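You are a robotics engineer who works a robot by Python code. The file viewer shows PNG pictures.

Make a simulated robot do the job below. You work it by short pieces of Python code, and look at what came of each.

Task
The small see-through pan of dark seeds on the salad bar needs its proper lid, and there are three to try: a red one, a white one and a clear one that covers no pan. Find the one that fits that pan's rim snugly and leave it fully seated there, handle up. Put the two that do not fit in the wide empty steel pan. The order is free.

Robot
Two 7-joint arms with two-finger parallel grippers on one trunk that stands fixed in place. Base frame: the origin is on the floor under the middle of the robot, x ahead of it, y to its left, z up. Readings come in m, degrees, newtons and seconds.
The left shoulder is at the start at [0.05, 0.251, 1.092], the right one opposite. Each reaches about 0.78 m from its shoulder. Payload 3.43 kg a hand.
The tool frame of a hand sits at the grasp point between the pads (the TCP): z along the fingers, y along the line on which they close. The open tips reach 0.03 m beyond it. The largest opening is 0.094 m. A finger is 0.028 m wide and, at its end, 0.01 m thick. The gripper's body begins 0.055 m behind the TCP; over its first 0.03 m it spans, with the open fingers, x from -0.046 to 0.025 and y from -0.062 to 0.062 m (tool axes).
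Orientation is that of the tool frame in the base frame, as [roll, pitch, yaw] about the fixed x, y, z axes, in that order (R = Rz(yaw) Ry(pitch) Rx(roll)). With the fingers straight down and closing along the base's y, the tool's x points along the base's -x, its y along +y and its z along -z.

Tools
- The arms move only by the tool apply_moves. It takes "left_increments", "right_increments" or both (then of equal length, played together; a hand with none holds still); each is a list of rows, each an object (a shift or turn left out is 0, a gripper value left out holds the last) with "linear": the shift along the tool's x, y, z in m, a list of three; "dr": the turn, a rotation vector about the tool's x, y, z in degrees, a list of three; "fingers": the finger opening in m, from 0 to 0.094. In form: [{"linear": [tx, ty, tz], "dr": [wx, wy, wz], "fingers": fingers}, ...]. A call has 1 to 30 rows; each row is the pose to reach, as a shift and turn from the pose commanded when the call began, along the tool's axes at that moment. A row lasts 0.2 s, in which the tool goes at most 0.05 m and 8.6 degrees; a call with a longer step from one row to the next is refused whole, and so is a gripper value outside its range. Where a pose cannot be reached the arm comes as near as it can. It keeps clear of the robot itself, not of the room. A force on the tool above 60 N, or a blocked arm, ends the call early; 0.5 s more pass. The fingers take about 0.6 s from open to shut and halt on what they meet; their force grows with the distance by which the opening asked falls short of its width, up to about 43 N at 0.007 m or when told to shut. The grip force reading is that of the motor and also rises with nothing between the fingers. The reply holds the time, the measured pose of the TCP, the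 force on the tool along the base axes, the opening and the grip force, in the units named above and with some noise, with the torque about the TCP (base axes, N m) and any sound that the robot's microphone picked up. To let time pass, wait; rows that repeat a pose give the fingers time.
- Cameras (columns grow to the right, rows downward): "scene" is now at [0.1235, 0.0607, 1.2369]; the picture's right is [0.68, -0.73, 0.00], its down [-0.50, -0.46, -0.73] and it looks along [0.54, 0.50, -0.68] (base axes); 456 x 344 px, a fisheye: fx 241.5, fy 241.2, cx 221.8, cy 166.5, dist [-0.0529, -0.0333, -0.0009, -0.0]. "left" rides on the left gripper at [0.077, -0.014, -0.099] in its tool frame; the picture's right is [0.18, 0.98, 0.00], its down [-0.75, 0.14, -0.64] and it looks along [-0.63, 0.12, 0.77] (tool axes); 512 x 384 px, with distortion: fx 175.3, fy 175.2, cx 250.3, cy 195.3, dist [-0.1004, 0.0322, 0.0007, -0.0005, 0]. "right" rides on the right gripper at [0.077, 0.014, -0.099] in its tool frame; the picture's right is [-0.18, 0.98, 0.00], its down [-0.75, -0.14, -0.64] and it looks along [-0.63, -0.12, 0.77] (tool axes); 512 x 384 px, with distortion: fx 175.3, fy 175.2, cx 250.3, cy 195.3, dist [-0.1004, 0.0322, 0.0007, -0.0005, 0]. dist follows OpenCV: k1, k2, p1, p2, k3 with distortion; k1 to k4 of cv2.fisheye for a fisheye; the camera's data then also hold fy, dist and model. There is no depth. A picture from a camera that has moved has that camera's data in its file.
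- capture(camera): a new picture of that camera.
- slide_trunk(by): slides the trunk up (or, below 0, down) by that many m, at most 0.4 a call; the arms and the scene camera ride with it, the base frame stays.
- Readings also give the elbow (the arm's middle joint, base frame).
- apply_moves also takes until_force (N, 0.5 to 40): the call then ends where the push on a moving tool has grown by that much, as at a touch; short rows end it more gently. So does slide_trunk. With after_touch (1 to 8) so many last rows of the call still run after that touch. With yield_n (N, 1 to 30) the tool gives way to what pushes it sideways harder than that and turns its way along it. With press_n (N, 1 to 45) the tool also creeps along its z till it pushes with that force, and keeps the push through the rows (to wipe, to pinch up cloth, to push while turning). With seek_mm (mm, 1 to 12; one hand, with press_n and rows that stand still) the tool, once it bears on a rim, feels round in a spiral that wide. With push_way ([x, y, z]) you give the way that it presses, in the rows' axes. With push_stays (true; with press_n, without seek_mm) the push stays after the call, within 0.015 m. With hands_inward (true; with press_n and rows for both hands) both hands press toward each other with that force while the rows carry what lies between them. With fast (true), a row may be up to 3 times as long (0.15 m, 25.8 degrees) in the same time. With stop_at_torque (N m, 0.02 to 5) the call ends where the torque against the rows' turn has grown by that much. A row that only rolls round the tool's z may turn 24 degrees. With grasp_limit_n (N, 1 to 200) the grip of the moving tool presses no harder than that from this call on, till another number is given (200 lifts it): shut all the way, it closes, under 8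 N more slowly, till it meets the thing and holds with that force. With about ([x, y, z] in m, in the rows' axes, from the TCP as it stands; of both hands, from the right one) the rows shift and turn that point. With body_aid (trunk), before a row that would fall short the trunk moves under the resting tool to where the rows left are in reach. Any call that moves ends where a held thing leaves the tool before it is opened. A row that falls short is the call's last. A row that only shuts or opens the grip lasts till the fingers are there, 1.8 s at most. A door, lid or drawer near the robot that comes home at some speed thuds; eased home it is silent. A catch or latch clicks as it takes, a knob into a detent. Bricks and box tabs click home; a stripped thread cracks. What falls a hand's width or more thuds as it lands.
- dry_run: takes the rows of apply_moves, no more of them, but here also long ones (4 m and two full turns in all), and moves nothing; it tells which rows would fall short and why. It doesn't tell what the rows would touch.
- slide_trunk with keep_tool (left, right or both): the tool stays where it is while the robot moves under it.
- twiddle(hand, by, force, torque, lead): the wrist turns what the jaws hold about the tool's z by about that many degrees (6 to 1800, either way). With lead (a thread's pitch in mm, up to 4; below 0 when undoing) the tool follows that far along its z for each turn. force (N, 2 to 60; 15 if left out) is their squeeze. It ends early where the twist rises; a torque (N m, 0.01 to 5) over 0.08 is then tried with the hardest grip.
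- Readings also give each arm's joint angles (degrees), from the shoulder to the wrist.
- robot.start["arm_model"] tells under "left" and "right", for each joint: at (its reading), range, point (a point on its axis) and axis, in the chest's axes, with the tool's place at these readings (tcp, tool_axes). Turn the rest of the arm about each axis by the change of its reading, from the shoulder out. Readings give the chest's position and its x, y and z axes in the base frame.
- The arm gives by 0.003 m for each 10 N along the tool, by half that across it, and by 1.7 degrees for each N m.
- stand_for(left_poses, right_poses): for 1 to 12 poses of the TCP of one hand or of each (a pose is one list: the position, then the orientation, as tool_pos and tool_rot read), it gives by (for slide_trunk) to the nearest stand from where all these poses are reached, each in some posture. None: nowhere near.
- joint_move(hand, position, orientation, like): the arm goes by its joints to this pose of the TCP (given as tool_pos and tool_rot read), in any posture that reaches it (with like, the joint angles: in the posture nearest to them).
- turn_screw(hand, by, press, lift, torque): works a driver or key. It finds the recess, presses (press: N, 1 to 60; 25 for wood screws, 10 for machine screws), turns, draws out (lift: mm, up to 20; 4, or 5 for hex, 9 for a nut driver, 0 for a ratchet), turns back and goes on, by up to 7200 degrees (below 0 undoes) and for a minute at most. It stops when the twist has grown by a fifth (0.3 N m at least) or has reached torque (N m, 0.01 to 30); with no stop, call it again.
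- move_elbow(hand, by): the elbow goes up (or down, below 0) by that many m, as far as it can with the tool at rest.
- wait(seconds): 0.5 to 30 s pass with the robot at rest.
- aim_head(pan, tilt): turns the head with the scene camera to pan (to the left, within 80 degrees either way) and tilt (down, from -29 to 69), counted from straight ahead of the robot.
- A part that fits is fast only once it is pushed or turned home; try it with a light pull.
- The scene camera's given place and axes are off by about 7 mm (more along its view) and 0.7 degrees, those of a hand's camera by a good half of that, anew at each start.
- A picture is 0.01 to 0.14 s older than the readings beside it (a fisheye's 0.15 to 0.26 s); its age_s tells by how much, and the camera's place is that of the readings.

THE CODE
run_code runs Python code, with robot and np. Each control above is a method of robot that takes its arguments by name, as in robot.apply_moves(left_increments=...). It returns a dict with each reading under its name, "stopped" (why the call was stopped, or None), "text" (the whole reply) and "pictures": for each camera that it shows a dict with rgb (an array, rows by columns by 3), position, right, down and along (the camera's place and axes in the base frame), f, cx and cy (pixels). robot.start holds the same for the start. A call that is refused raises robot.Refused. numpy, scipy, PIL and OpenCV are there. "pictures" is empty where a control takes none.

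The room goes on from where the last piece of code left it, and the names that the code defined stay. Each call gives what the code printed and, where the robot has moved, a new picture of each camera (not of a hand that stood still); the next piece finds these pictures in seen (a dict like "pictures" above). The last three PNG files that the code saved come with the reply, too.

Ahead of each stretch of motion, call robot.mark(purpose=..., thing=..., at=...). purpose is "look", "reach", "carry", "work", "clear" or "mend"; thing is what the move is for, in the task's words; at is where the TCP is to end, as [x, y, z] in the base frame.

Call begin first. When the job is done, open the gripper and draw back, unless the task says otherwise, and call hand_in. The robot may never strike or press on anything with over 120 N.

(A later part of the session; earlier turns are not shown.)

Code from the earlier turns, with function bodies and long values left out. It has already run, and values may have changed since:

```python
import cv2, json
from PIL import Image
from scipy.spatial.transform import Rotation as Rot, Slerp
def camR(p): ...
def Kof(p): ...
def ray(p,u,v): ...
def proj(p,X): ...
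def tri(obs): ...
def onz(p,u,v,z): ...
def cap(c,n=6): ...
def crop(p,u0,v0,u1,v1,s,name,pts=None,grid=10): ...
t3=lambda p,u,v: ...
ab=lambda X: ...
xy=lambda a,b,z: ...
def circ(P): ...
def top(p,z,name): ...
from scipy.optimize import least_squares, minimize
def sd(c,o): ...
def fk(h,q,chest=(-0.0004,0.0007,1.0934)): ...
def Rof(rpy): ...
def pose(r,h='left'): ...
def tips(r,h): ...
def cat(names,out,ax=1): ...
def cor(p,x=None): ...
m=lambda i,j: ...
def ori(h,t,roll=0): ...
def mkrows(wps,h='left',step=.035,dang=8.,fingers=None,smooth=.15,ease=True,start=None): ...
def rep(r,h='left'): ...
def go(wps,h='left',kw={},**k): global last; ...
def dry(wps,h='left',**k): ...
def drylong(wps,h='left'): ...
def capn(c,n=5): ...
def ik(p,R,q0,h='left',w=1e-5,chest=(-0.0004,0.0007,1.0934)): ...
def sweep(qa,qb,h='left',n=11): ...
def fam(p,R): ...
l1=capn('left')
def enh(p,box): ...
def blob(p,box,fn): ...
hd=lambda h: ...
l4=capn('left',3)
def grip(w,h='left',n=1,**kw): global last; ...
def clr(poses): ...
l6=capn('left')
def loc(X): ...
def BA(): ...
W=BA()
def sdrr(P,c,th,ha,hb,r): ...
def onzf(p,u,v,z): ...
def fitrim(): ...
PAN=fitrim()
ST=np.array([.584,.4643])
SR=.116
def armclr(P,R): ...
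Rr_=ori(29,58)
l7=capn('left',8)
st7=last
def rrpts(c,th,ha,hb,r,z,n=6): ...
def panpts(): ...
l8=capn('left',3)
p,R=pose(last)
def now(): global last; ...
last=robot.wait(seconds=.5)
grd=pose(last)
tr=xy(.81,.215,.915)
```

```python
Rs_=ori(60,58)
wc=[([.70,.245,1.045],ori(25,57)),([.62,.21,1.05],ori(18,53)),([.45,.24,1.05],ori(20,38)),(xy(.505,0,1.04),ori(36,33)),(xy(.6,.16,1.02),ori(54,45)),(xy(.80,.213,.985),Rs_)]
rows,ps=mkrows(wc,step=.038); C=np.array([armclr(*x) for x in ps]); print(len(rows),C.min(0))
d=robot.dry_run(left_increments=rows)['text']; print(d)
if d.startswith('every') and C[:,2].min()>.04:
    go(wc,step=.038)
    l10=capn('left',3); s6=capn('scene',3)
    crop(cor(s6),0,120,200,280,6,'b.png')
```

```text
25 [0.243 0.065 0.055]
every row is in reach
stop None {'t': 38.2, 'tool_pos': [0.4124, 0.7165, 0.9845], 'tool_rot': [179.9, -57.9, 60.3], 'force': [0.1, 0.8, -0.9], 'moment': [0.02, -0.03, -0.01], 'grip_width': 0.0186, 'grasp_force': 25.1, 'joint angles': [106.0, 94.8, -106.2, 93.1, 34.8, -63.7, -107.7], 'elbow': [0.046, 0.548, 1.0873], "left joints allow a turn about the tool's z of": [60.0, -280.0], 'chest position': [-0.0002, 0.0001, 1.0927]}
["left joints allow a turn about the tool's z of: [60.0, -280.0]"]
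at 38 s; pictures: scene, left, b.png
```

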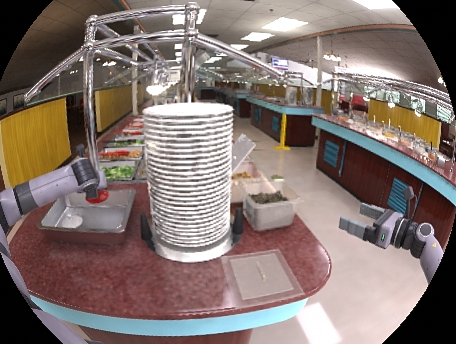

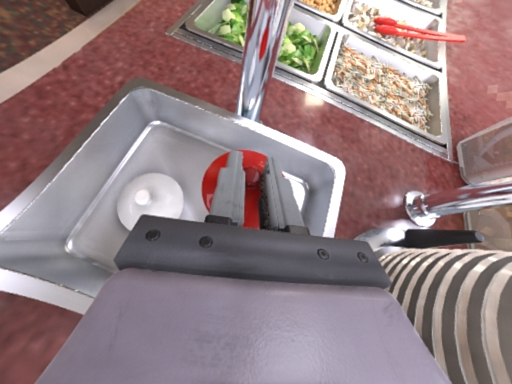

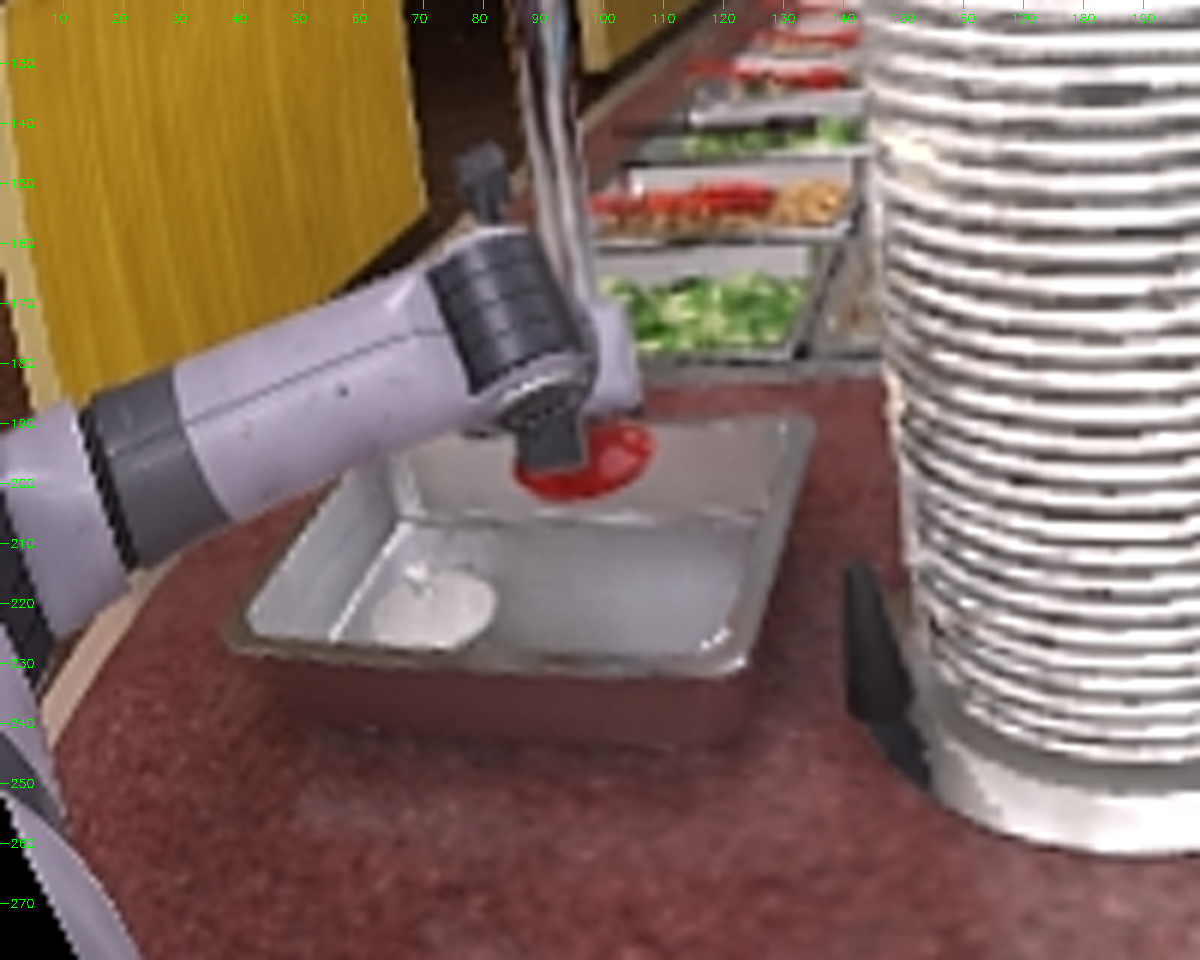

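```python
go([(xy(.812,.213,.928),Rs_)],step=.014)
go([(xy(.812,.213,.897),Rs_)],step=.003,kw=dict(until_force=2.5))
```

```text
stop None {'t': 39.7, 'tool_pos': [0.427, 0.7238, 0.9266], 'tool_rot': [179.8, -58.0, 60.4], 'force': [0.2, 0.1, -1.2], 'moment': [0.0, 0.0, -0.01], 'grip_width': 0.0186, 'grasp_force': 25.1, 'joint angles': [99.1, 90.6, -111.3, 87.5, 31.0, -55.7, -97.0], 'elbow': [0.0681, 0.5496, 1.0878], "left joints allow a turn about the tool's z of": [70.0, -270.0], 'chest position': [-0.0001, 0.0002, 1.0927]}
["left joints allow a turn about the tool's z of: [70.0, -270.0]"]
stop stopped in row 10 (left hand): the force on the tool changed by as much as was asked; the commanded pose now lies on the row's line, as far along as the tool got {'t': 42.1, 'tool_pos': [0.4248, 0.7238, 0.9053], 'tool_rot': [179.7, -58.0, 59.8], 'force': [0.0, -0.1, 0.5], 'moment': [0.02, -0.02, 0.0], 'grip_width': 0.0186, 'grasp_force': 25.4, 'joint angles': [96.2, 90.2, -112.6, 86.9, 29.0, -52.9, -93.0], 'elbow': [0.0662, 0.55, 1.0885], "left joints allow a turn about the tool's z of": [80.0, -260.0], 'chest position': [-0.0002, 0.0001, 1.0926]}
["left joints allow a turn about the tool's z of: [80.0, -260.0]", "stopped in row 10 (left hand): the force on the tool changed by as much as was asked; the commanded pose now lies on the row's line, as far along as the tool got"]
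at 42 s; pictures: scene, left
```

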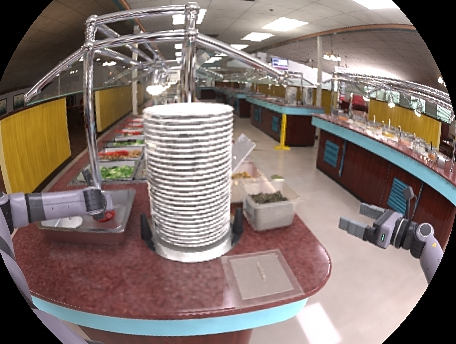

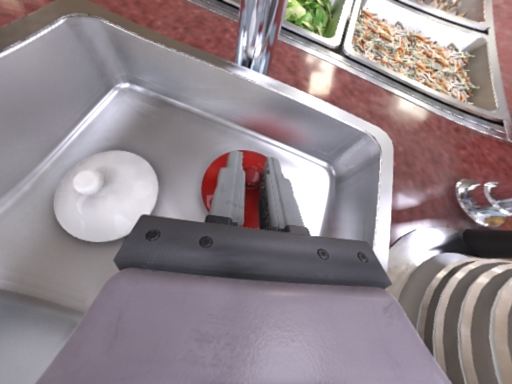

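```python
robot.mark(purpose='clear',thing='red lid',at=xy(.78,.2,.98).tolist())
grip(.045)
def ortho(p,c,th,z,half=.11,s=3500):
    n=int(2*half*s); t=(np.arange(n)+.5)/s-half; aa,bb=np.meshgrid(-t,-t,indexing='ij')
    X=np.r_[c[:2],z]+aa.reshape(-1,1)*hd(th)+bb.reshape(-1,1)*hd(th+90)
    uv=proj(cor(p),X).astype(np.float32).reshape(n,n,2); im=cv2.remap(p['rgb'],uv[...,0],uv[...,1],cv2.INTER_CUBIC)
    return im
def box(im,ha,hb,half=.11,s=3500,col=(0,255,0)):
    cv2.rectangle(im,(int((half-hb)*s),int((half-ha)*s)),(int((half+hb)*s),int((half+ha)*s)),col,1); return im
LC=np.mean([W[k] for k in('cNL','cFL','cNR','cFR')],0); print(LC,ab(LC))
a=[box(ortho(p,PAN,PAN[3],.95),.081,.088) for p in (l6,l8)]
b=[box(box(ortho(p,LC,44.5,.855),.087,.0805),.03,.003) for p in (l1,l4)]
Image.fromarray(np.vstack([np.hstack(a),np.hstack(b)])).save('a.png')
```

```text
stop None {'t': 42.9, 'tool_pos': [0.4247, 0.7239, 0.9053], 'tool_rot': [179.7, -58.0, 59.8], 'force': [1.5, 0.8, -0.6], 'mean force': [-0.22, -0.18, -0.1], 'moment': [0.0, 0.03, 0.04], 'grip_width': 0.0457, 'grasp_force': 0.0, 'joint angles': [96.2, 90.2, -112.6, 86.9, 29.0, -52.9, -93.0], 'elbow': [0.0662, 0.55, 1.0885], "left joints allow a turn about the tool's z of": [80.0, -260.0], 'chest position': [-0.0002, 0.0001, 1.0927]}
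["left joints allow a turn about the tool's z of: [80.0, -260.0]"]
[0.52893996 0.20408354 0.85523975] [ 0.5183 -0.2297  0.8552]
at 43 s; pictures: scene, left, a.png
```

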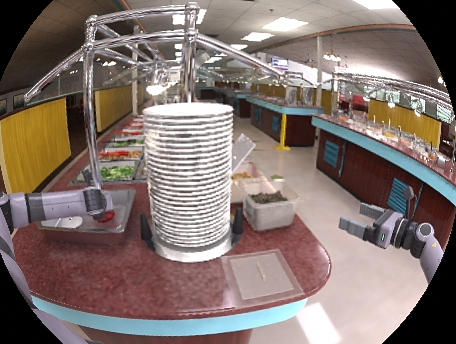

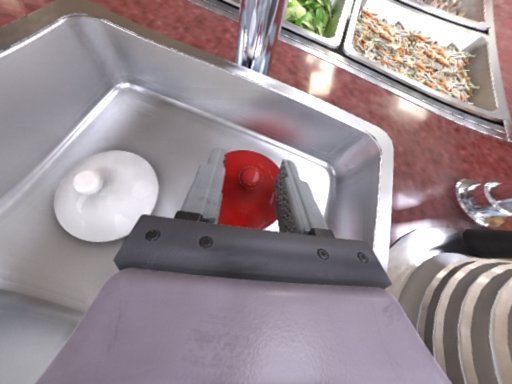

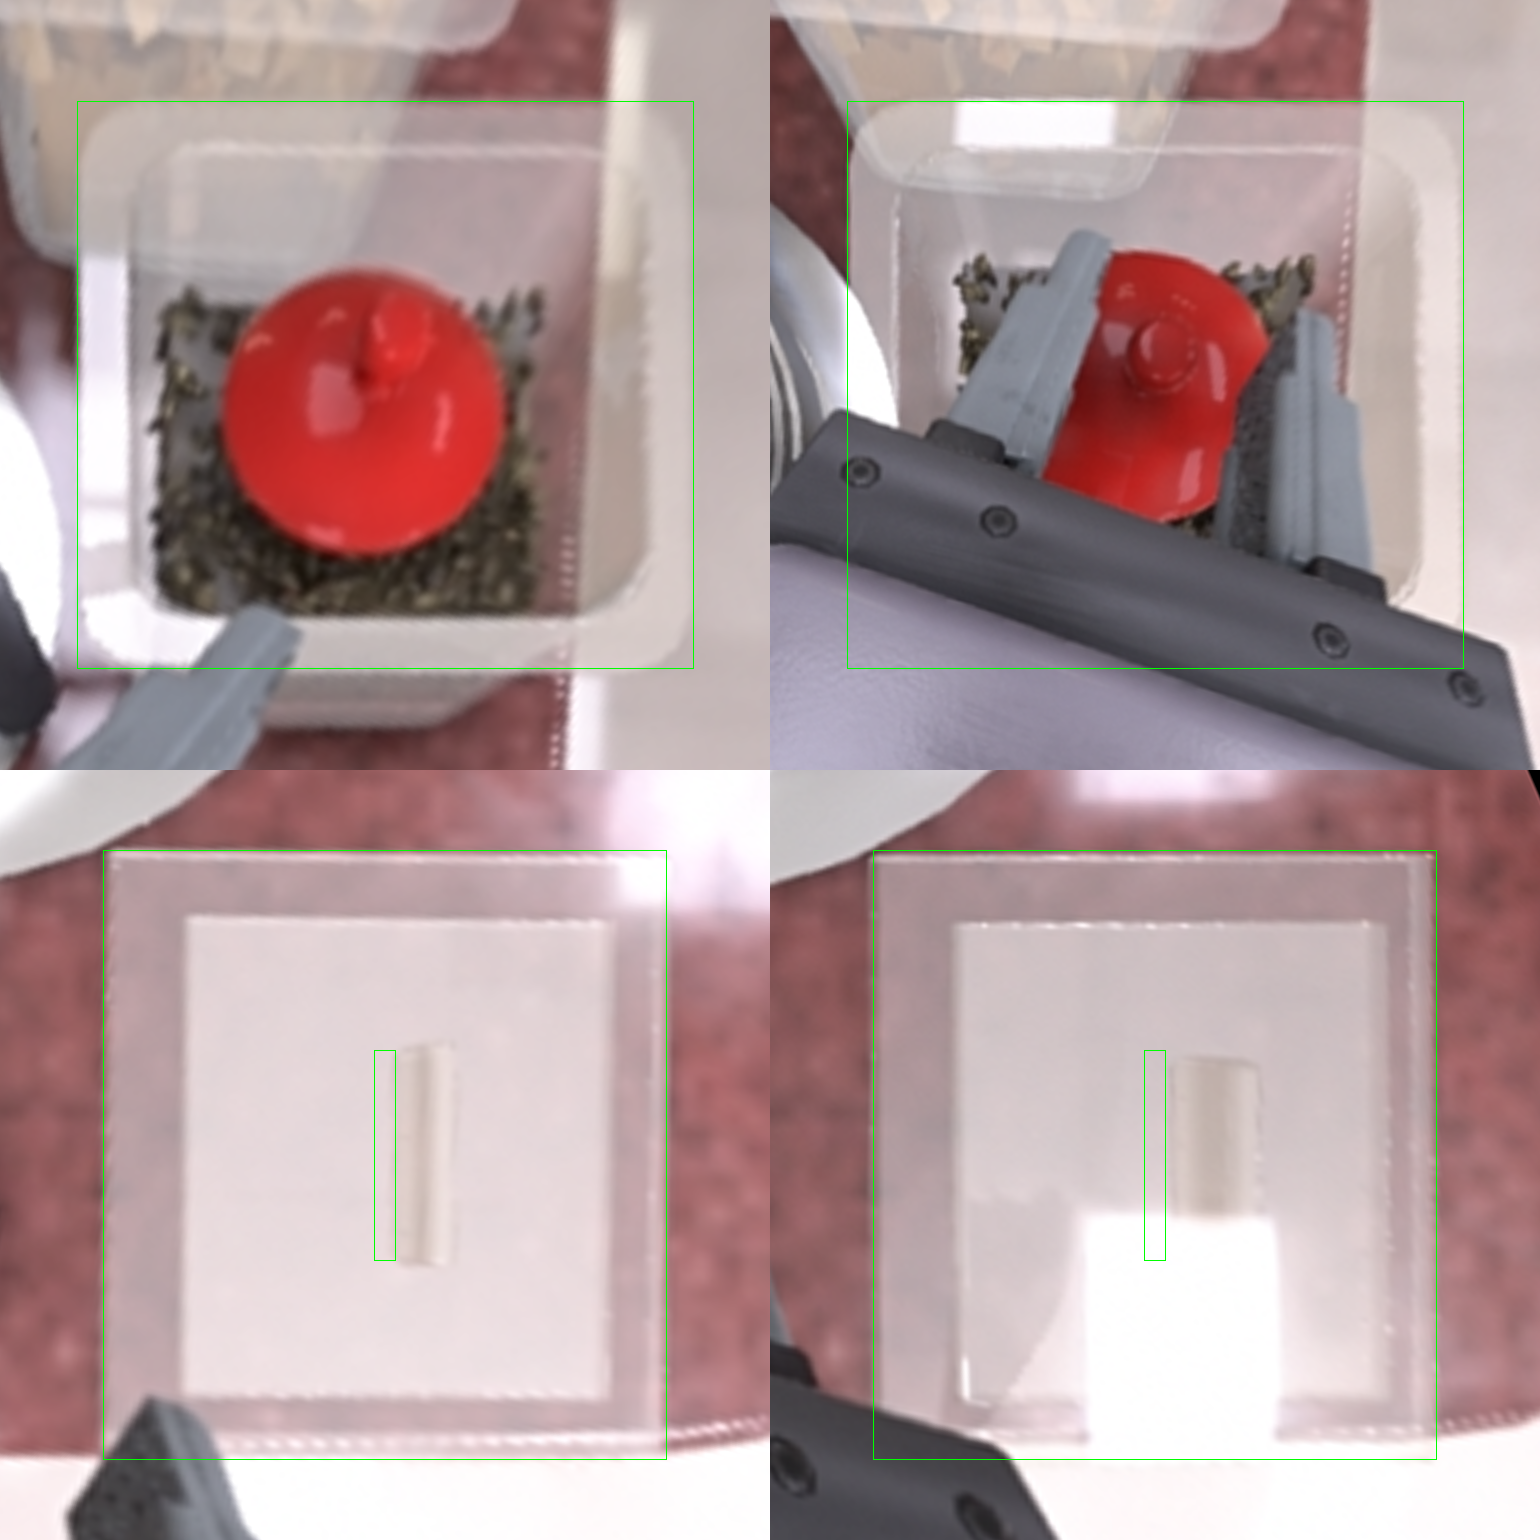

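```python
HP=np.array([[x,y,z] for x in(-.022,.025) for y in(-.05,0,.05) for z in(-.055,-.11)]+[[x,y,z] for x in(-.02,.02) for y in(-.062,.062) for z in(-.05,-.075)]+[[-.046,y,z] for y in(-.018,.018) for z in(-.055,-.13)]
 +[[x,y,.03] for x in(-.014,.014) for y in (-.057,.057)]+[[.11,y,z] for y in(-.04,.01) for z in(-.09,-.125)]+[[.04*np.cos(t),.04*np.sin(t),z] for t in np.arange(0,6.28,.52) for z in(-.13,-.16,-.19,-.21)])
PHI=11; TL=69; LTH=44.2
def gpose(c,head,ztip):
    R=ori(head,TL); corner=np.r_[c[:2],ztip]+.008*hd(head); return corner-R@[-.0135,0,.029],R
gp,Rp=gpose(LC,LTH-90-PHI,.8645); gf,Rf=gpose(PAN,PAN[3]-PHI,.9645)
print(gp,armclr(gp,Rp),(gp+HP@Rp.T)[:,2].min(),gf,armclr(gf,Rf))
qp,e=ik(gp,Rp,np.array([85,55,-105,90,0,25,-80.])); print('pick',qp,e,fk('left',qp)[2][3])
print('final',ik(gf,Rf,np.array([90,10,-110,28,-145,55,80.])),ik(gf,Rf,np.array([90,10,-100,28,30,-55,-100.])))
via=(np.array([.41,.27,1.04]),ori(20,36))
qv,e=ik(*via,np.array([118,64,-100,132,70,-100,-90.])); print('via',qv,e)
prep=(gp+[-.012,-.012,.06],ori(LTH-90-PHI+3,TL))
qq,e=ik(*prep,np.array([100,58,-110,95,10,25,-80.])); print('pre',qq,e)
sweep(qv,qq,n=11)
```

```text
[0.52114492 0.21599561 0.88749601] (np.float64(0.415), np.float64(0.028), np.float64(0.033)) 0.8636748418372061 [0.76179558 0.29700138 0.98749601] (np.float64(0.577), np.float64(0.091), np.float64(0.063))
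pick [  80.8   63.1 -104.2   98.    -9.6   18.6  -95.5] 0.0 [0.19873557 0.50841987 1.06420546]
final (array([  90.6,    7.3, -107.9,   29.1, -144.2,   57.7,   86.2]), np.float64(0.0)) (array([  88.7,    7.8, -100.1,   29.1,   29.3,  -58.7,  -95.7]), np.float64(0.0))
via [117.4  59.8 -96.6 131.9  75.6 -94.1 -90.5] 0.0
pre [ 103.8   64.5 -122.2  108.3   -4.8   10.8  -89.9] 0.0
0.0 [0.41 0.27 1.04] wr [0.305 0.232 1.194] el [0.2  0.5  1.17] stack 0.095 zmin 1.007 ymin 0.190
0.1 [0.446 0.26  1.039] wr [0.322 0.24  1.181] el [0.2  0.5  1.16] stack 0.074 zmin 1.001 ymin 0.187
0.2 [0.479 0.251 1.041] wr [0.337 0.248 1.167] el [0.2  0.5  1.16] stack 0.060 zmin 0.999 ymin 0.185
0.3 [0.507 0.244 1.044] wr [0.351 0.258 1.151] el [0.2  0.5  1.15] stack 0.055 zmin 1.001 ymin 0.183
0.4 [0.529 0.237 1.045] wr [0.364 0.268 1.134] el [0.2  0.5  1.15] stack 0.051 zmin 1.003 ymin 0.174
0.5 [0.543 0.23  1.044] wr [0.375 0.28  1.116] el [0.2  0.51 1.14] stack 0.050 zmin 1.005 ymin 0.166
0.6 [0.551 0.222 1.038] wr [0.384 0.292 1.098] el [0.2  0.51 1.14] stack 0.054 zmin 1.002 ymin 0.157
0.7 [0.551 0.214 1.026] wr [0.392 0.304 1.078] el [0.2  0.51 1.13] stack 0.055 zmin 0.994 ymin 0.150
0.8 [0.544 0.208 1.007] wr [0.398 0.318 1.058] el [0.19 0.51 1.13] stack 0.057 zmin 0.976 ymin 0.143
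0.9 [0.53  0.204 0.981] wr [0.402 0.332 1.037] el [0.19 0.51 1.12] stack 0.059 zmin 0.952 ymin 0.140
1.0 [0.51  0.204 0.948] wr [0.405 0.347 1.016] el [0.19 0.51 1.12] stack 0.057 zmin 0.924 ymin 0.144
at 43 s; pictures: none, as the robot has not moved
```

```python
p,R=pose(last)
w_out=[(p+[-.008,-.014,.06],R),(xy(.6,.16,1.02),ori(54,45)),(xy(.505,0,1.04),ori(36,33)),via]
def lidpath(gp,Rp,gf,Rf):
    h0=np.degrees(np.arctan2(Rp[1,2],Rp[0,2]))
    return [(gp+[-.003,-.006,.04],Rp),gpose([.55,.165],-28,1.0),gpose([.62,.185],10,1.055),gpose([.71,.225],33,1.04),(gf+[-.002,-.002,.025],Rf)]
w_c=lidpath(gp,Rp,gf,Rf)
LP=(rrpts(LC,LTH,.087,.08,0,.851,n=12)-gp)@Rp
pr_,Rr2=pose(last,'right'); RH=pr_+np.vstack([HP,[[x,y,z] for x in(-.014,.014) for y in(-.06,.06) for z in(-.04,-.02,0)]])@Rr2.T
rows,ps=mkrows(w_c,start=(gp,Rp),step=.025,dang=6)
for P,R in ps:
    L=P+LP@R.T; print(P.round(3),np.array(armclr(P,R)),'lid-stack %.3f lid-right %.3f z %.3f'%(np.linalg.norm(L[:,:2]-ST,axis=1).min()-SR,np.linalg.norm(L[:,None]-RH[None],axis=2).min(),L[:,2].min()))
mid=[fk('left',qv*(1-s)+s*qq)[:2] for s in np.linspace(.125,1,8)]
drylong(w_out+mid+[(gp,Rp)]+w_c+[(gf,Rf)])
rows,ps=mkrows(w_out,step=.04); print(np.array([armclr(*x) for x in ps]).min(0)); dry(w_out,step=.04)
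```

```text
[0.52  0.214 0.901] [0.409 0.03  0.035] lid-stack 0.037 lid-right 0.146 z 0.865
[0.519 0.21  0.923] [0.401 0.032 0.037] lid-stack 0.040 lid-right 0.128 z 0.886
[0.521 0.204 0.943] [0.383 0.049 0.053] lid-stack 0.048 lid-right 0.107 z 0.907
[0.525 0.196 0.962] [0.366 0.068 0.066] lid-stack 0.058 lid-right 0.086 z 0.926
[0.529 0.188 0.981] [0.351 0.088 0.077] lid-stack 0.068 lid-right 0.065 z 0.945
[0.533 0.181 1.001] [0.34  0.107 0.089] lid-stack 0.080 lid-right 0.042 z 0.964
[0.538 0.174 1.018] [0.333 0.121 0.1  ] lid-stack 0.090 lid-right 0.022 z 0.982
[0.546 0.173 1.03 ] [0.334 0.126 0.104] lid-stack 0.092 lid-right 0.016 z 0.993
[0.557 0.175 1.038] [0.339 0.127 0.107] lid-stack 0.091 lid-right 0.011 z 1.002
[0.567 0.176 1.047] [0.347 0.126 0.107] lid-stack 0.088 lid-right 0.012 z 1.010
[0.577 0.178 1.055] [0.357 0.124 0.108] lid-stack 0.084 lid-right 0.021 z 1.019
[0.588 0.18  1.063] [0.37  0.121 0.109] lid-stack 0.080 lid-right 0.027 z 1.027
[0.599 0.182 1.071] [0.386 0.118 0.11 ] lid-stack 0.075 lid-right 0.033 z 1.035
[0.613 0.185 1.076] [0.406 0.114 0.106] lid-stack 0.069 lid-right 0.035 z 1.039
[0.634 0.193 1.073] [0.432 0.109 0.101] lid-stack 0.063 lid-right 0.030 z 1.037
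[0.656 0.201 1.07 ] [0.461 0.107 0.097] lid-stack 0.059 lid-right 0.033 z 1.033
[0.678 0.21  1.066] [0.49  0.108 0.096] lid-stack 0.057 lid-right 0.059 z 1.030
[0.699 0.22  1.061] [0.518 0.111 0.094] lid-stack 0.055 lid-right 0.085 z 1.024
[0.713 0.236 1.051] [0.53  0.107 0.088] lid-stack 0.052 lid-right 0.100 z 1.014
[0.726 0.253 1.04 ] [0.542 0.101 0.082] lid-stack 0.049 lid-right 0.117 z 1.003
[0.74  0.27  1.029] [0.554 0.096 0.073] lid-stack 0.046 lid-right 0.138 z 0.992
[0.752 0.285 1.019] [0.566 0.092 0.067] lid-stack 0.044 lid-right 0.158 z 0.982
[0.76  0.295 1.012] [0.574 0.091 0.064] lid-stack 0.044 lid-right 0.171 z 0.976
every row is in reach
[0.243 0.109 0.076]
16 every row is in reach
at 43 s; pictures: scene
```

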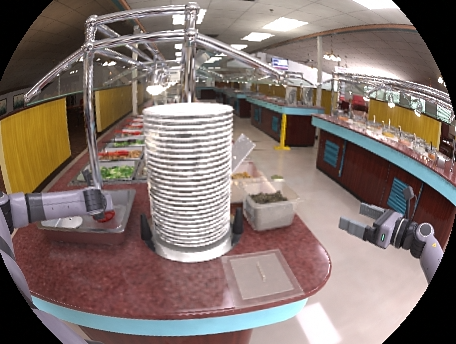

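```python
robot.mark(purpose='reach',thing='clear lid',at=gp.tolist())
rows,ps=mkrows(w_out,step=.04)
for r_ in rows[3:]: r_['fingers']=.085
last=robot.apply_moves(left_increments=rows); rep(last)
if last['stopped'] is None and np.abs(np.array(last['left_joint angles'])-qv).max()<15:
    last=robot.joint_move(hand='left',position=prep[0].tolist(),orientation=Rot.from_matrix(prep[1]).as_euler('xyz',degrees=True).tolist(),like=qq.tolist()); rep(last)
l11=capn('left',8); s7=capn('scene'); r6=capn('right'); st11=last
LK=['cNL','cFL','cNR','cFR','iNL','iFL','iNR','iFR','hF','hN','hFb','hNb']
crop(cor(l11),130,100,380,260,6,'a.png',[W[k] for k in LK])
crop(cor(s7),20,150,340,320,5,'b.png',tips(last,'left'),grid=20)
```

```text
stop None {'t': 46.6, 'tool_pos': [0.4103, 0.2707, 1.0423], 'tool_rot': [-179.9, -35.9, 20.1], 'force': [-0.2, 0.3, -0.1], 'moment': [0.01, 0.05, 0.02], 'grip_width': 0.0855, 'grasp_force': 0.1, 'joint angles': [109.2, 60.1, -87.2, 131.7, 73.9, -98.5, -91.9], 'elbow': [0.2077, 0.502, 1.15], "left joints allow a turn about the tool's z of": [80.0, -270.0], 'chest position': [-0.0003, 0.0001, 1.0932]}
["left joints allow a turn about the tool's z of: [80.0, -270.0]"]
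stop None {'t': 49.5, 'tool_pos': [0.5096, 0.2064, 0.9475], 'tool_rot': [180.0, -68.8, -53.7], 'force': [-0.7, 0.8, 0.9], 'moment': [0.0, -0.05, -0.01], 'grip_width': 0.0855, 'grasp_force': 0.1, 'joint angles': [103.6, 64.9, -121.8, 108.5, -7.5, 10.8, -87.2], 'elbow': [0.1916, 0.5129, 1.1138], 'chest position': [0.0014, -0.0008, 1.0922]}
at 49 s; pictures: scene, left, a.png, b.png
```

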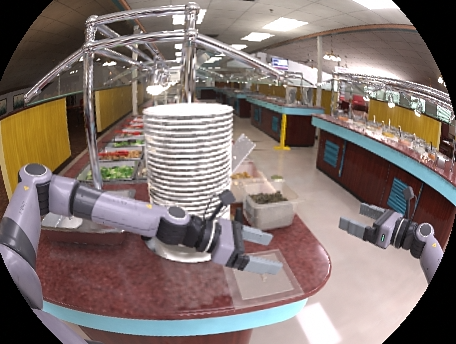

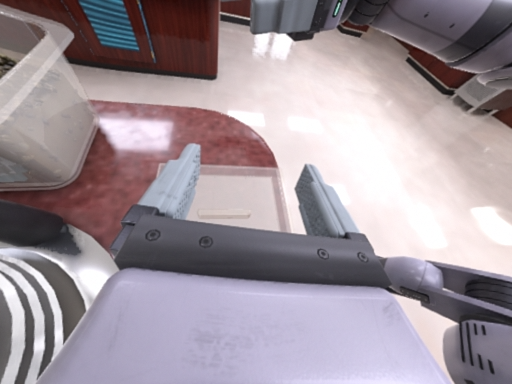

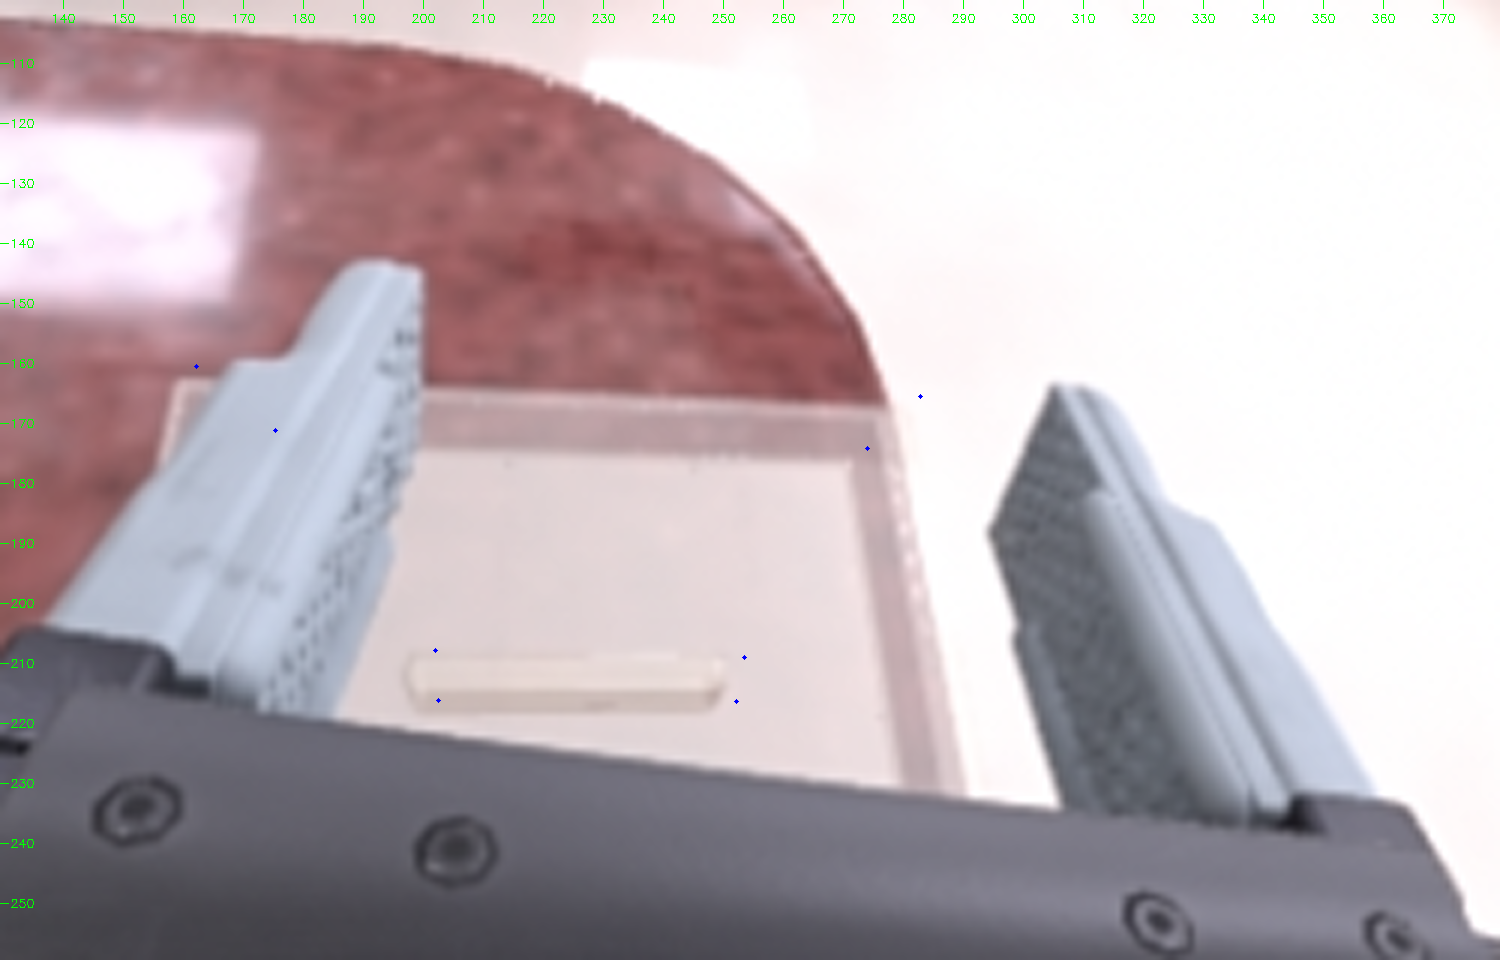

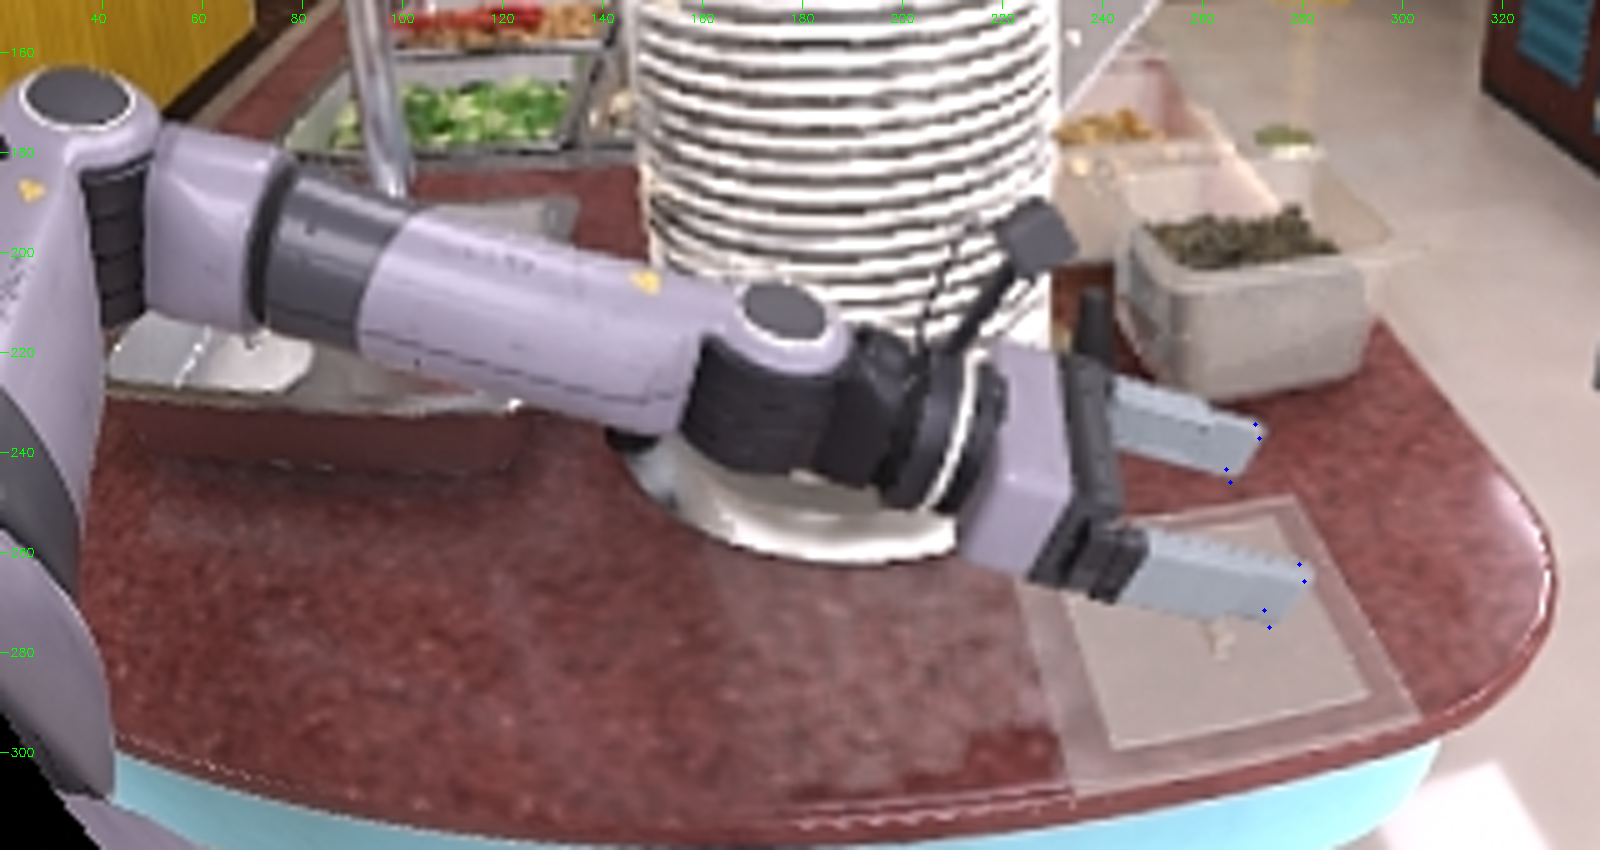

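```python
p,R=pose(last); print(R.T@(l11['position']-p), R.T@camR(l11)); p7,R7=pose(st7); print(R7.T@(l7['position']-p7),R7.T@camR(l7)); print(last['chest axes'])
crop(enh(l11,(192,200,262,222)),190,198,262,226,20,'/tmp/1.bmp',grid=5);crop(l11,150,150,300,240,10,'/tmp/2.bmp');cat(['/tmp/1.bmp','/tmp/2.bmp'],'a.png',0)
crop(cor(l11),0,0,130,200,5,'/tmp/1.bmp',panpts());crop(cor(r6),60,110,240,270,6,'/tmp/2.bmp',np.vstack([tips(last,'left'),[W[k] for k in LK]]));cat(['/tmp/1.bmp','/tmp/2.bmp'],'b.png')
```

```text
[ 0.07696409 -0.01335626 -0.09718518] [[ 0.18388753 -0.75316522 -0.63157435]
 [ 0.98289585  0.14183286  0.11716995]
 [ 0.00122425 -0.64236193  0.76645289]]
[ 0.07726484 -0.01358262 -0.09929586] [[ 1.83236217e-01 -7.54973442e-01 -6.29646468e-01]
 [ 9.83054212e-01  1.40591984e-01  1.17331844e-01]
 [-7.62026789e-05 -6.40597374e-01  7.67908109e-01]]
[[1.0, 0.0, -0.0001], [0.0, 1.0, -0.0001], [0.0001, 0.0001, 1.0]]
at 49 s; pictures: a.png, b.png
```

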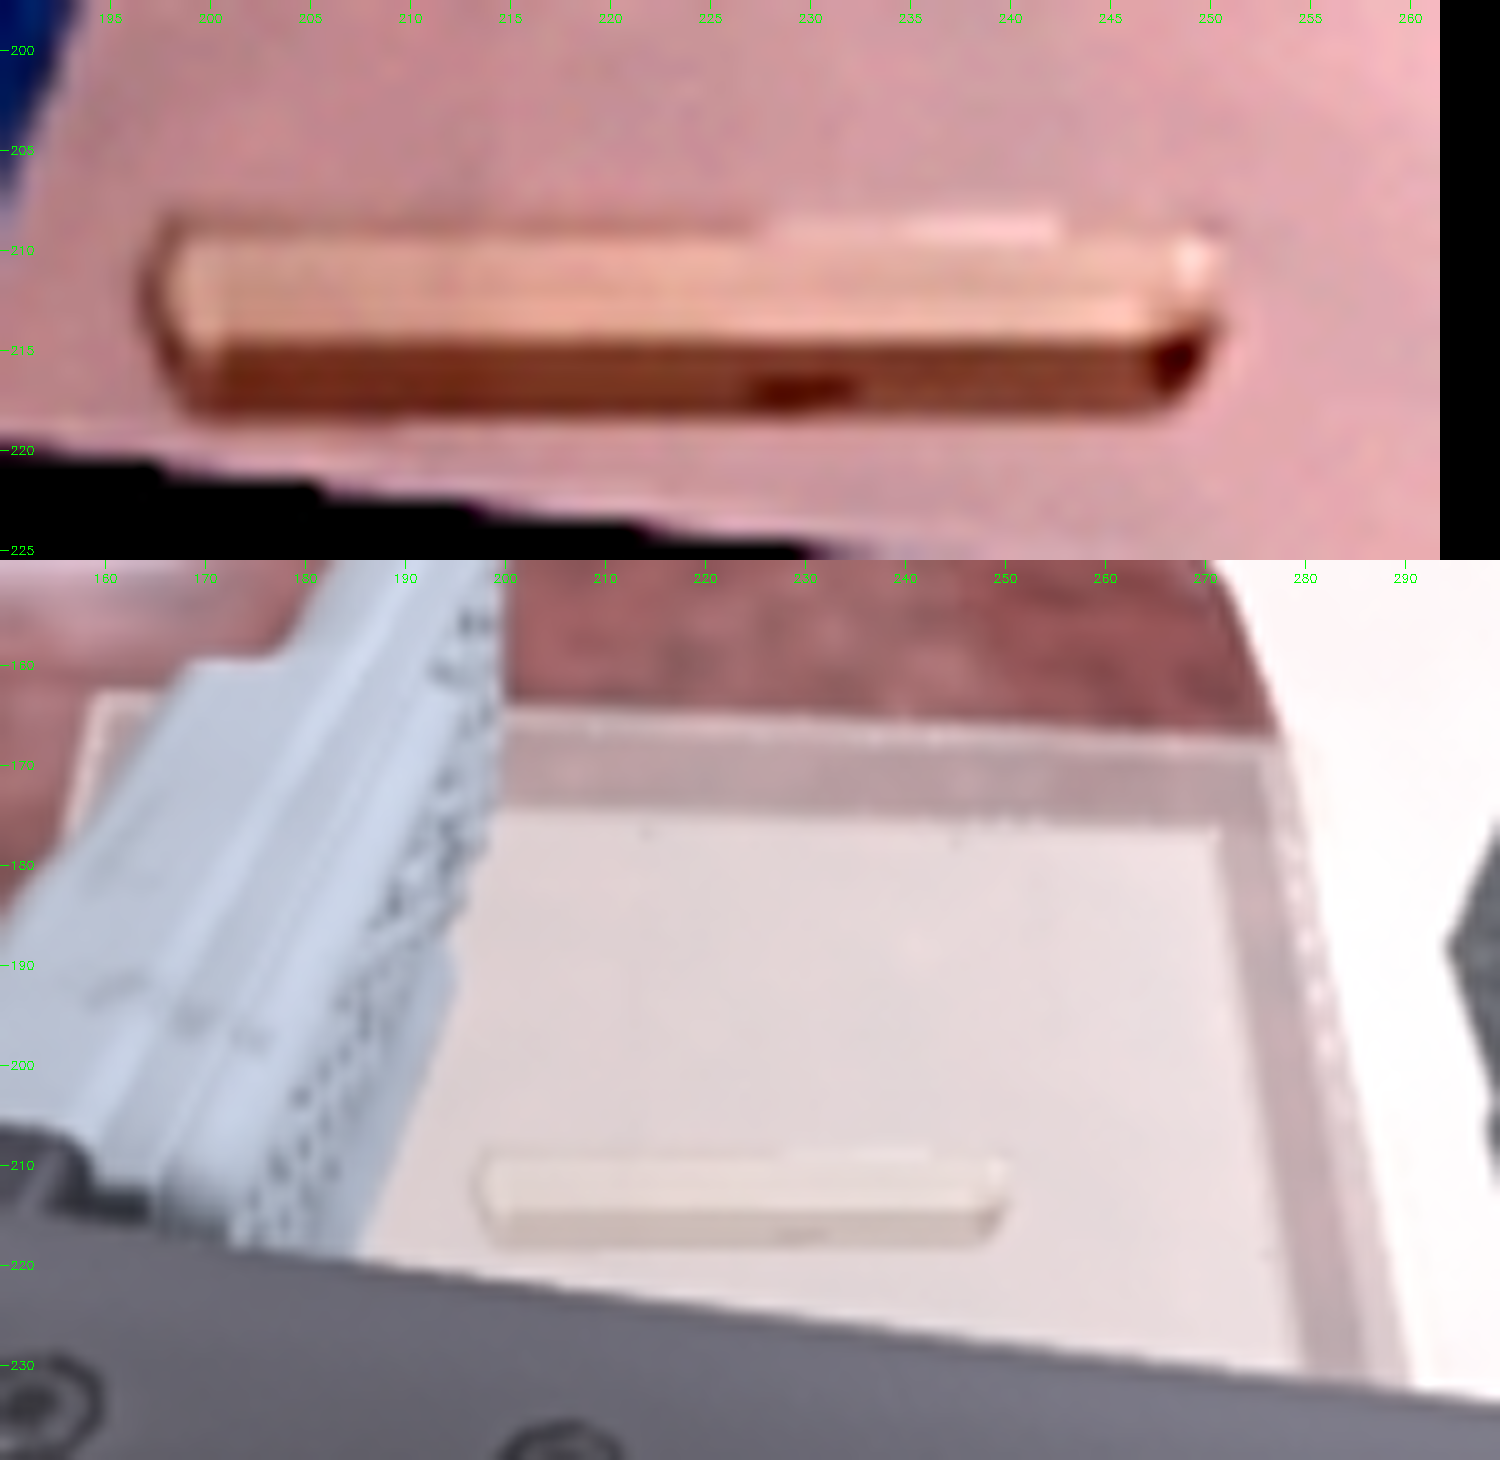

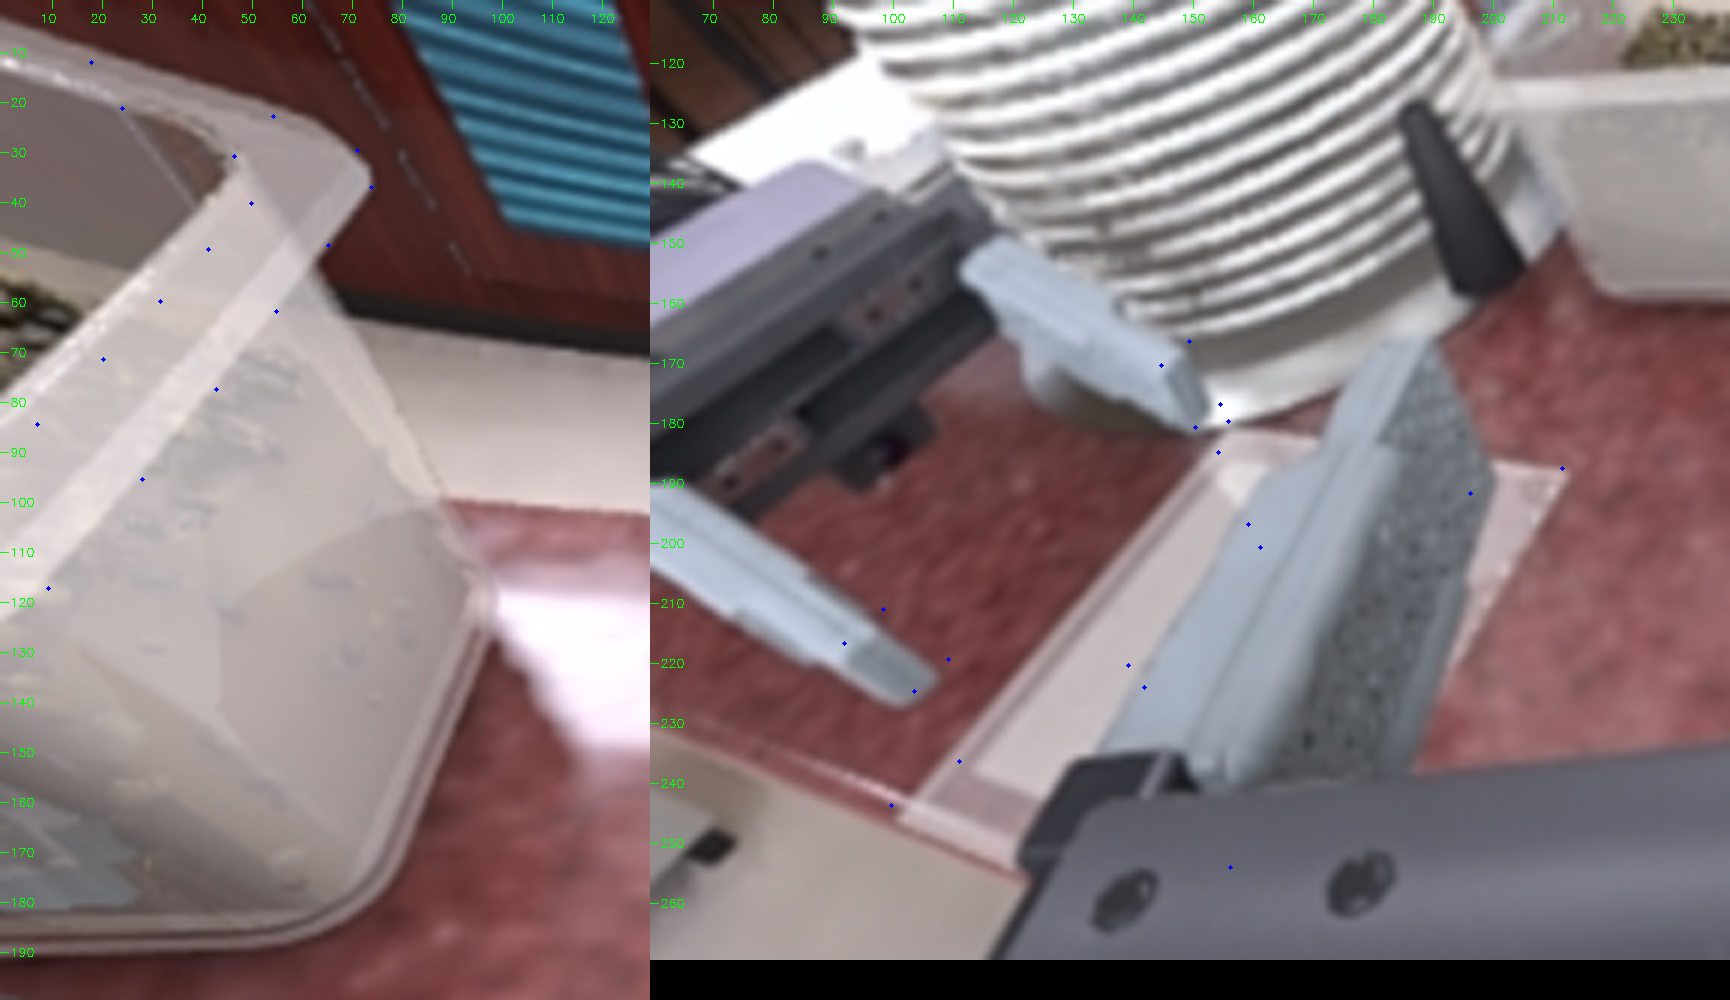

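```python
CT=R7.T@(l7['position']-p7); CR=Rot.from_matrix(R7.T@camR(l7)).as_matrix()
def tool_of(pic):
    R=Rot.from_matrix(camR(pic)).as_matrix()@CR.T; return pic['position']-R@CT,R
print(tool_of(l11)[0],pose(last)[0],tool_of(capn('left',1))[0])
L=cor(l11)
def lidpt(c,th,u,v,z): return np.r_[c[:2],0]+u*hd(th)+v*hd(th+90)+[0,0,z]
obs=[((.087,-.0805,.855),(158.3,162.4)),((-.087,-.0805,.855),(279.3,167.3)),((-.067,-.06,.861),(271.5,176.3)),((.03,0,.878),(196.7,211.6)),((-.03,0,.878),(250.7,211.8))]
for wz in (1e3,1e-3):
    f=least_squares(lambda x:np.r_[np.concatenate([proj(L,lidpt(x,x[2],*q)+[0,0,x[3]])[0]-uv for q,uv in obs]),wz*10*x[3]],[.529,.204,44.2,0],x_scale='jac'); print(f.x.round(4),f.fun.round(1))
print([ab(onz(L,*q,.861)) for q in[(200,174.5),(271.5,176.3),(279.8,230)]],[ab(onz(L,*q,.855)) for q in[(158.3,162.4),(277,167.2),(290.5,231)]],[ab(onz(L,*q,.879)) for q in[(196.7,211.6),(250.7,211.8),(223,208.7),(223,214.6)]],ab(onz(L,223,218.4,.862)))
```

```text
[0.5103865  0.20499586 0.94629635] [0.5096 0.2064 0.9475] [0.5103865  0.20499586 0.94629635]
[ 0.5285  0.2091 45.0537 -0.    ] [ 0.   1.   1.4  0.2 -0.4 -0.2 -1.  -0.1  0.3 -0.7 -0. ]
[ 5.28700e-01  2.08800e-01  4.50573e+01 -7.00000e-04] [ 0.3  1.1  1.2  0.3 -0.6 -0.2 -0.8 -0.2  0.2 -0.8 -0. ]
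[array([ 0.5513, -0.2852,  0.861 ]), array([ 0.454 , -0.2855,  0.861 ]), array([ 0.4548, -0.2079,  0.861 ])] [array([ 0.6089, -0.3079,  0.855 ]), array([ 0.4405, -0.3066,  0.855 ]), array([ 0.4385, -0.2078,  0.855 ])] [array([ 0.5504, -0.2253,  0.879 ]), array([ 0.4922, -0.2245,  0.879 ]), array([ 0.5226, -0.2285,  0.879 ]), array([ 0.5227, -0.2216,  0.879 ])] [ 0.5221 -0.2237  0.862 ]
at 49 s; pictures: none, as the robot has not moved
```

```python
LC=np.array([.528,.209,.855]); LTH=45.
gp,Rp=gpose(LC,LTH-90-PHI,.8645)
robot.mark(purpose='reach',thing='clear lid',at=gp.tolist())
go([(gp+[0,0,.022],Rp)],step=.012,start=tool_of(l11))
l12=capn('left',4)
go([(gp,Rp)],step=.004,start=tool_of(l12),kw=dict(until_force=3))
l13=capn('left',6); r7=capn('right'); s8=capn('scene'); print(tool_of(l13)[0],gp)
def lidmodel(c,th,dz=0): return np.vstack([rrpts(c,th,.087,.0805,0,.855+dz),rrpts(c,th,.067,.06,0,.861+dz),[lidpt(c,th,u,0,.879+dz) for u in(-.029,.029)]])
crop(cor(l13),130,100,380,260,6,'a.png',lidmodel(LC,LTH))
crop(cor(s8),190,215,320,320,7,'/tmp/1.bmp');crop(cor(r7),60,130,220,280,5,'/tmp/2.bmp');cat(['/tmp/1.bmp','/tmp/2.bmp'],'b.png')
```

```text
stop None {'t': 50.9, 'tool_pos': [0.5178, 0.2197, 0.9109], 'tool_rot': [-179.9, -69.3, -56.3], 'force': [-1.0, -0.3, -0.1], 'moment': [0.0, 0.01, -0.03], 'grip_width': 0.0855, 'grasp_force': 0.0, 'joint angles': [89.7, 64.7, -111.7, 100.9, -5.3, 17.8, -96.1], 'elbow': [0.1944, 0.5132, 1.0871], "left joints allow a turn about the tool's z of": [120.0, -310.0], 'chest position': [0.0013, -0.0008, 1.0923]}
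["left joints allow a turn about the tool's z of: [120.0, -310.0]"]
stop None {'t': 52.7, 'tool_pos': [0.5179, 0.2204, 0.8875], 'tool_rot': [-180.0, -69.3, -56.2], 'force': [0.5, 0.4, 0.5], 'moment': [0.01, 0.01, 0.02], 'grip_width': 0.0855, 'grasp_force': 0.1, 'joint angles': [83.0, 63.9, -107.4, 98.7, -3.7, 18.2, -100.7], 'elbow': [0.1948, 0.5101, 1.0697], "left joints allow a turn about the tool's z of": [120.0, -320.0], 'chest position': [0.0014, -0.0008, 1.0923]}
["left joints allow a turn about the tool's z of: [120.0, -320.0]"]
[0.52130107 0.21933544 0.88604767] [0.52003941 0.22080207 0.88749601]
at 53 s; pictures: scene, left, a.png, b.png
```

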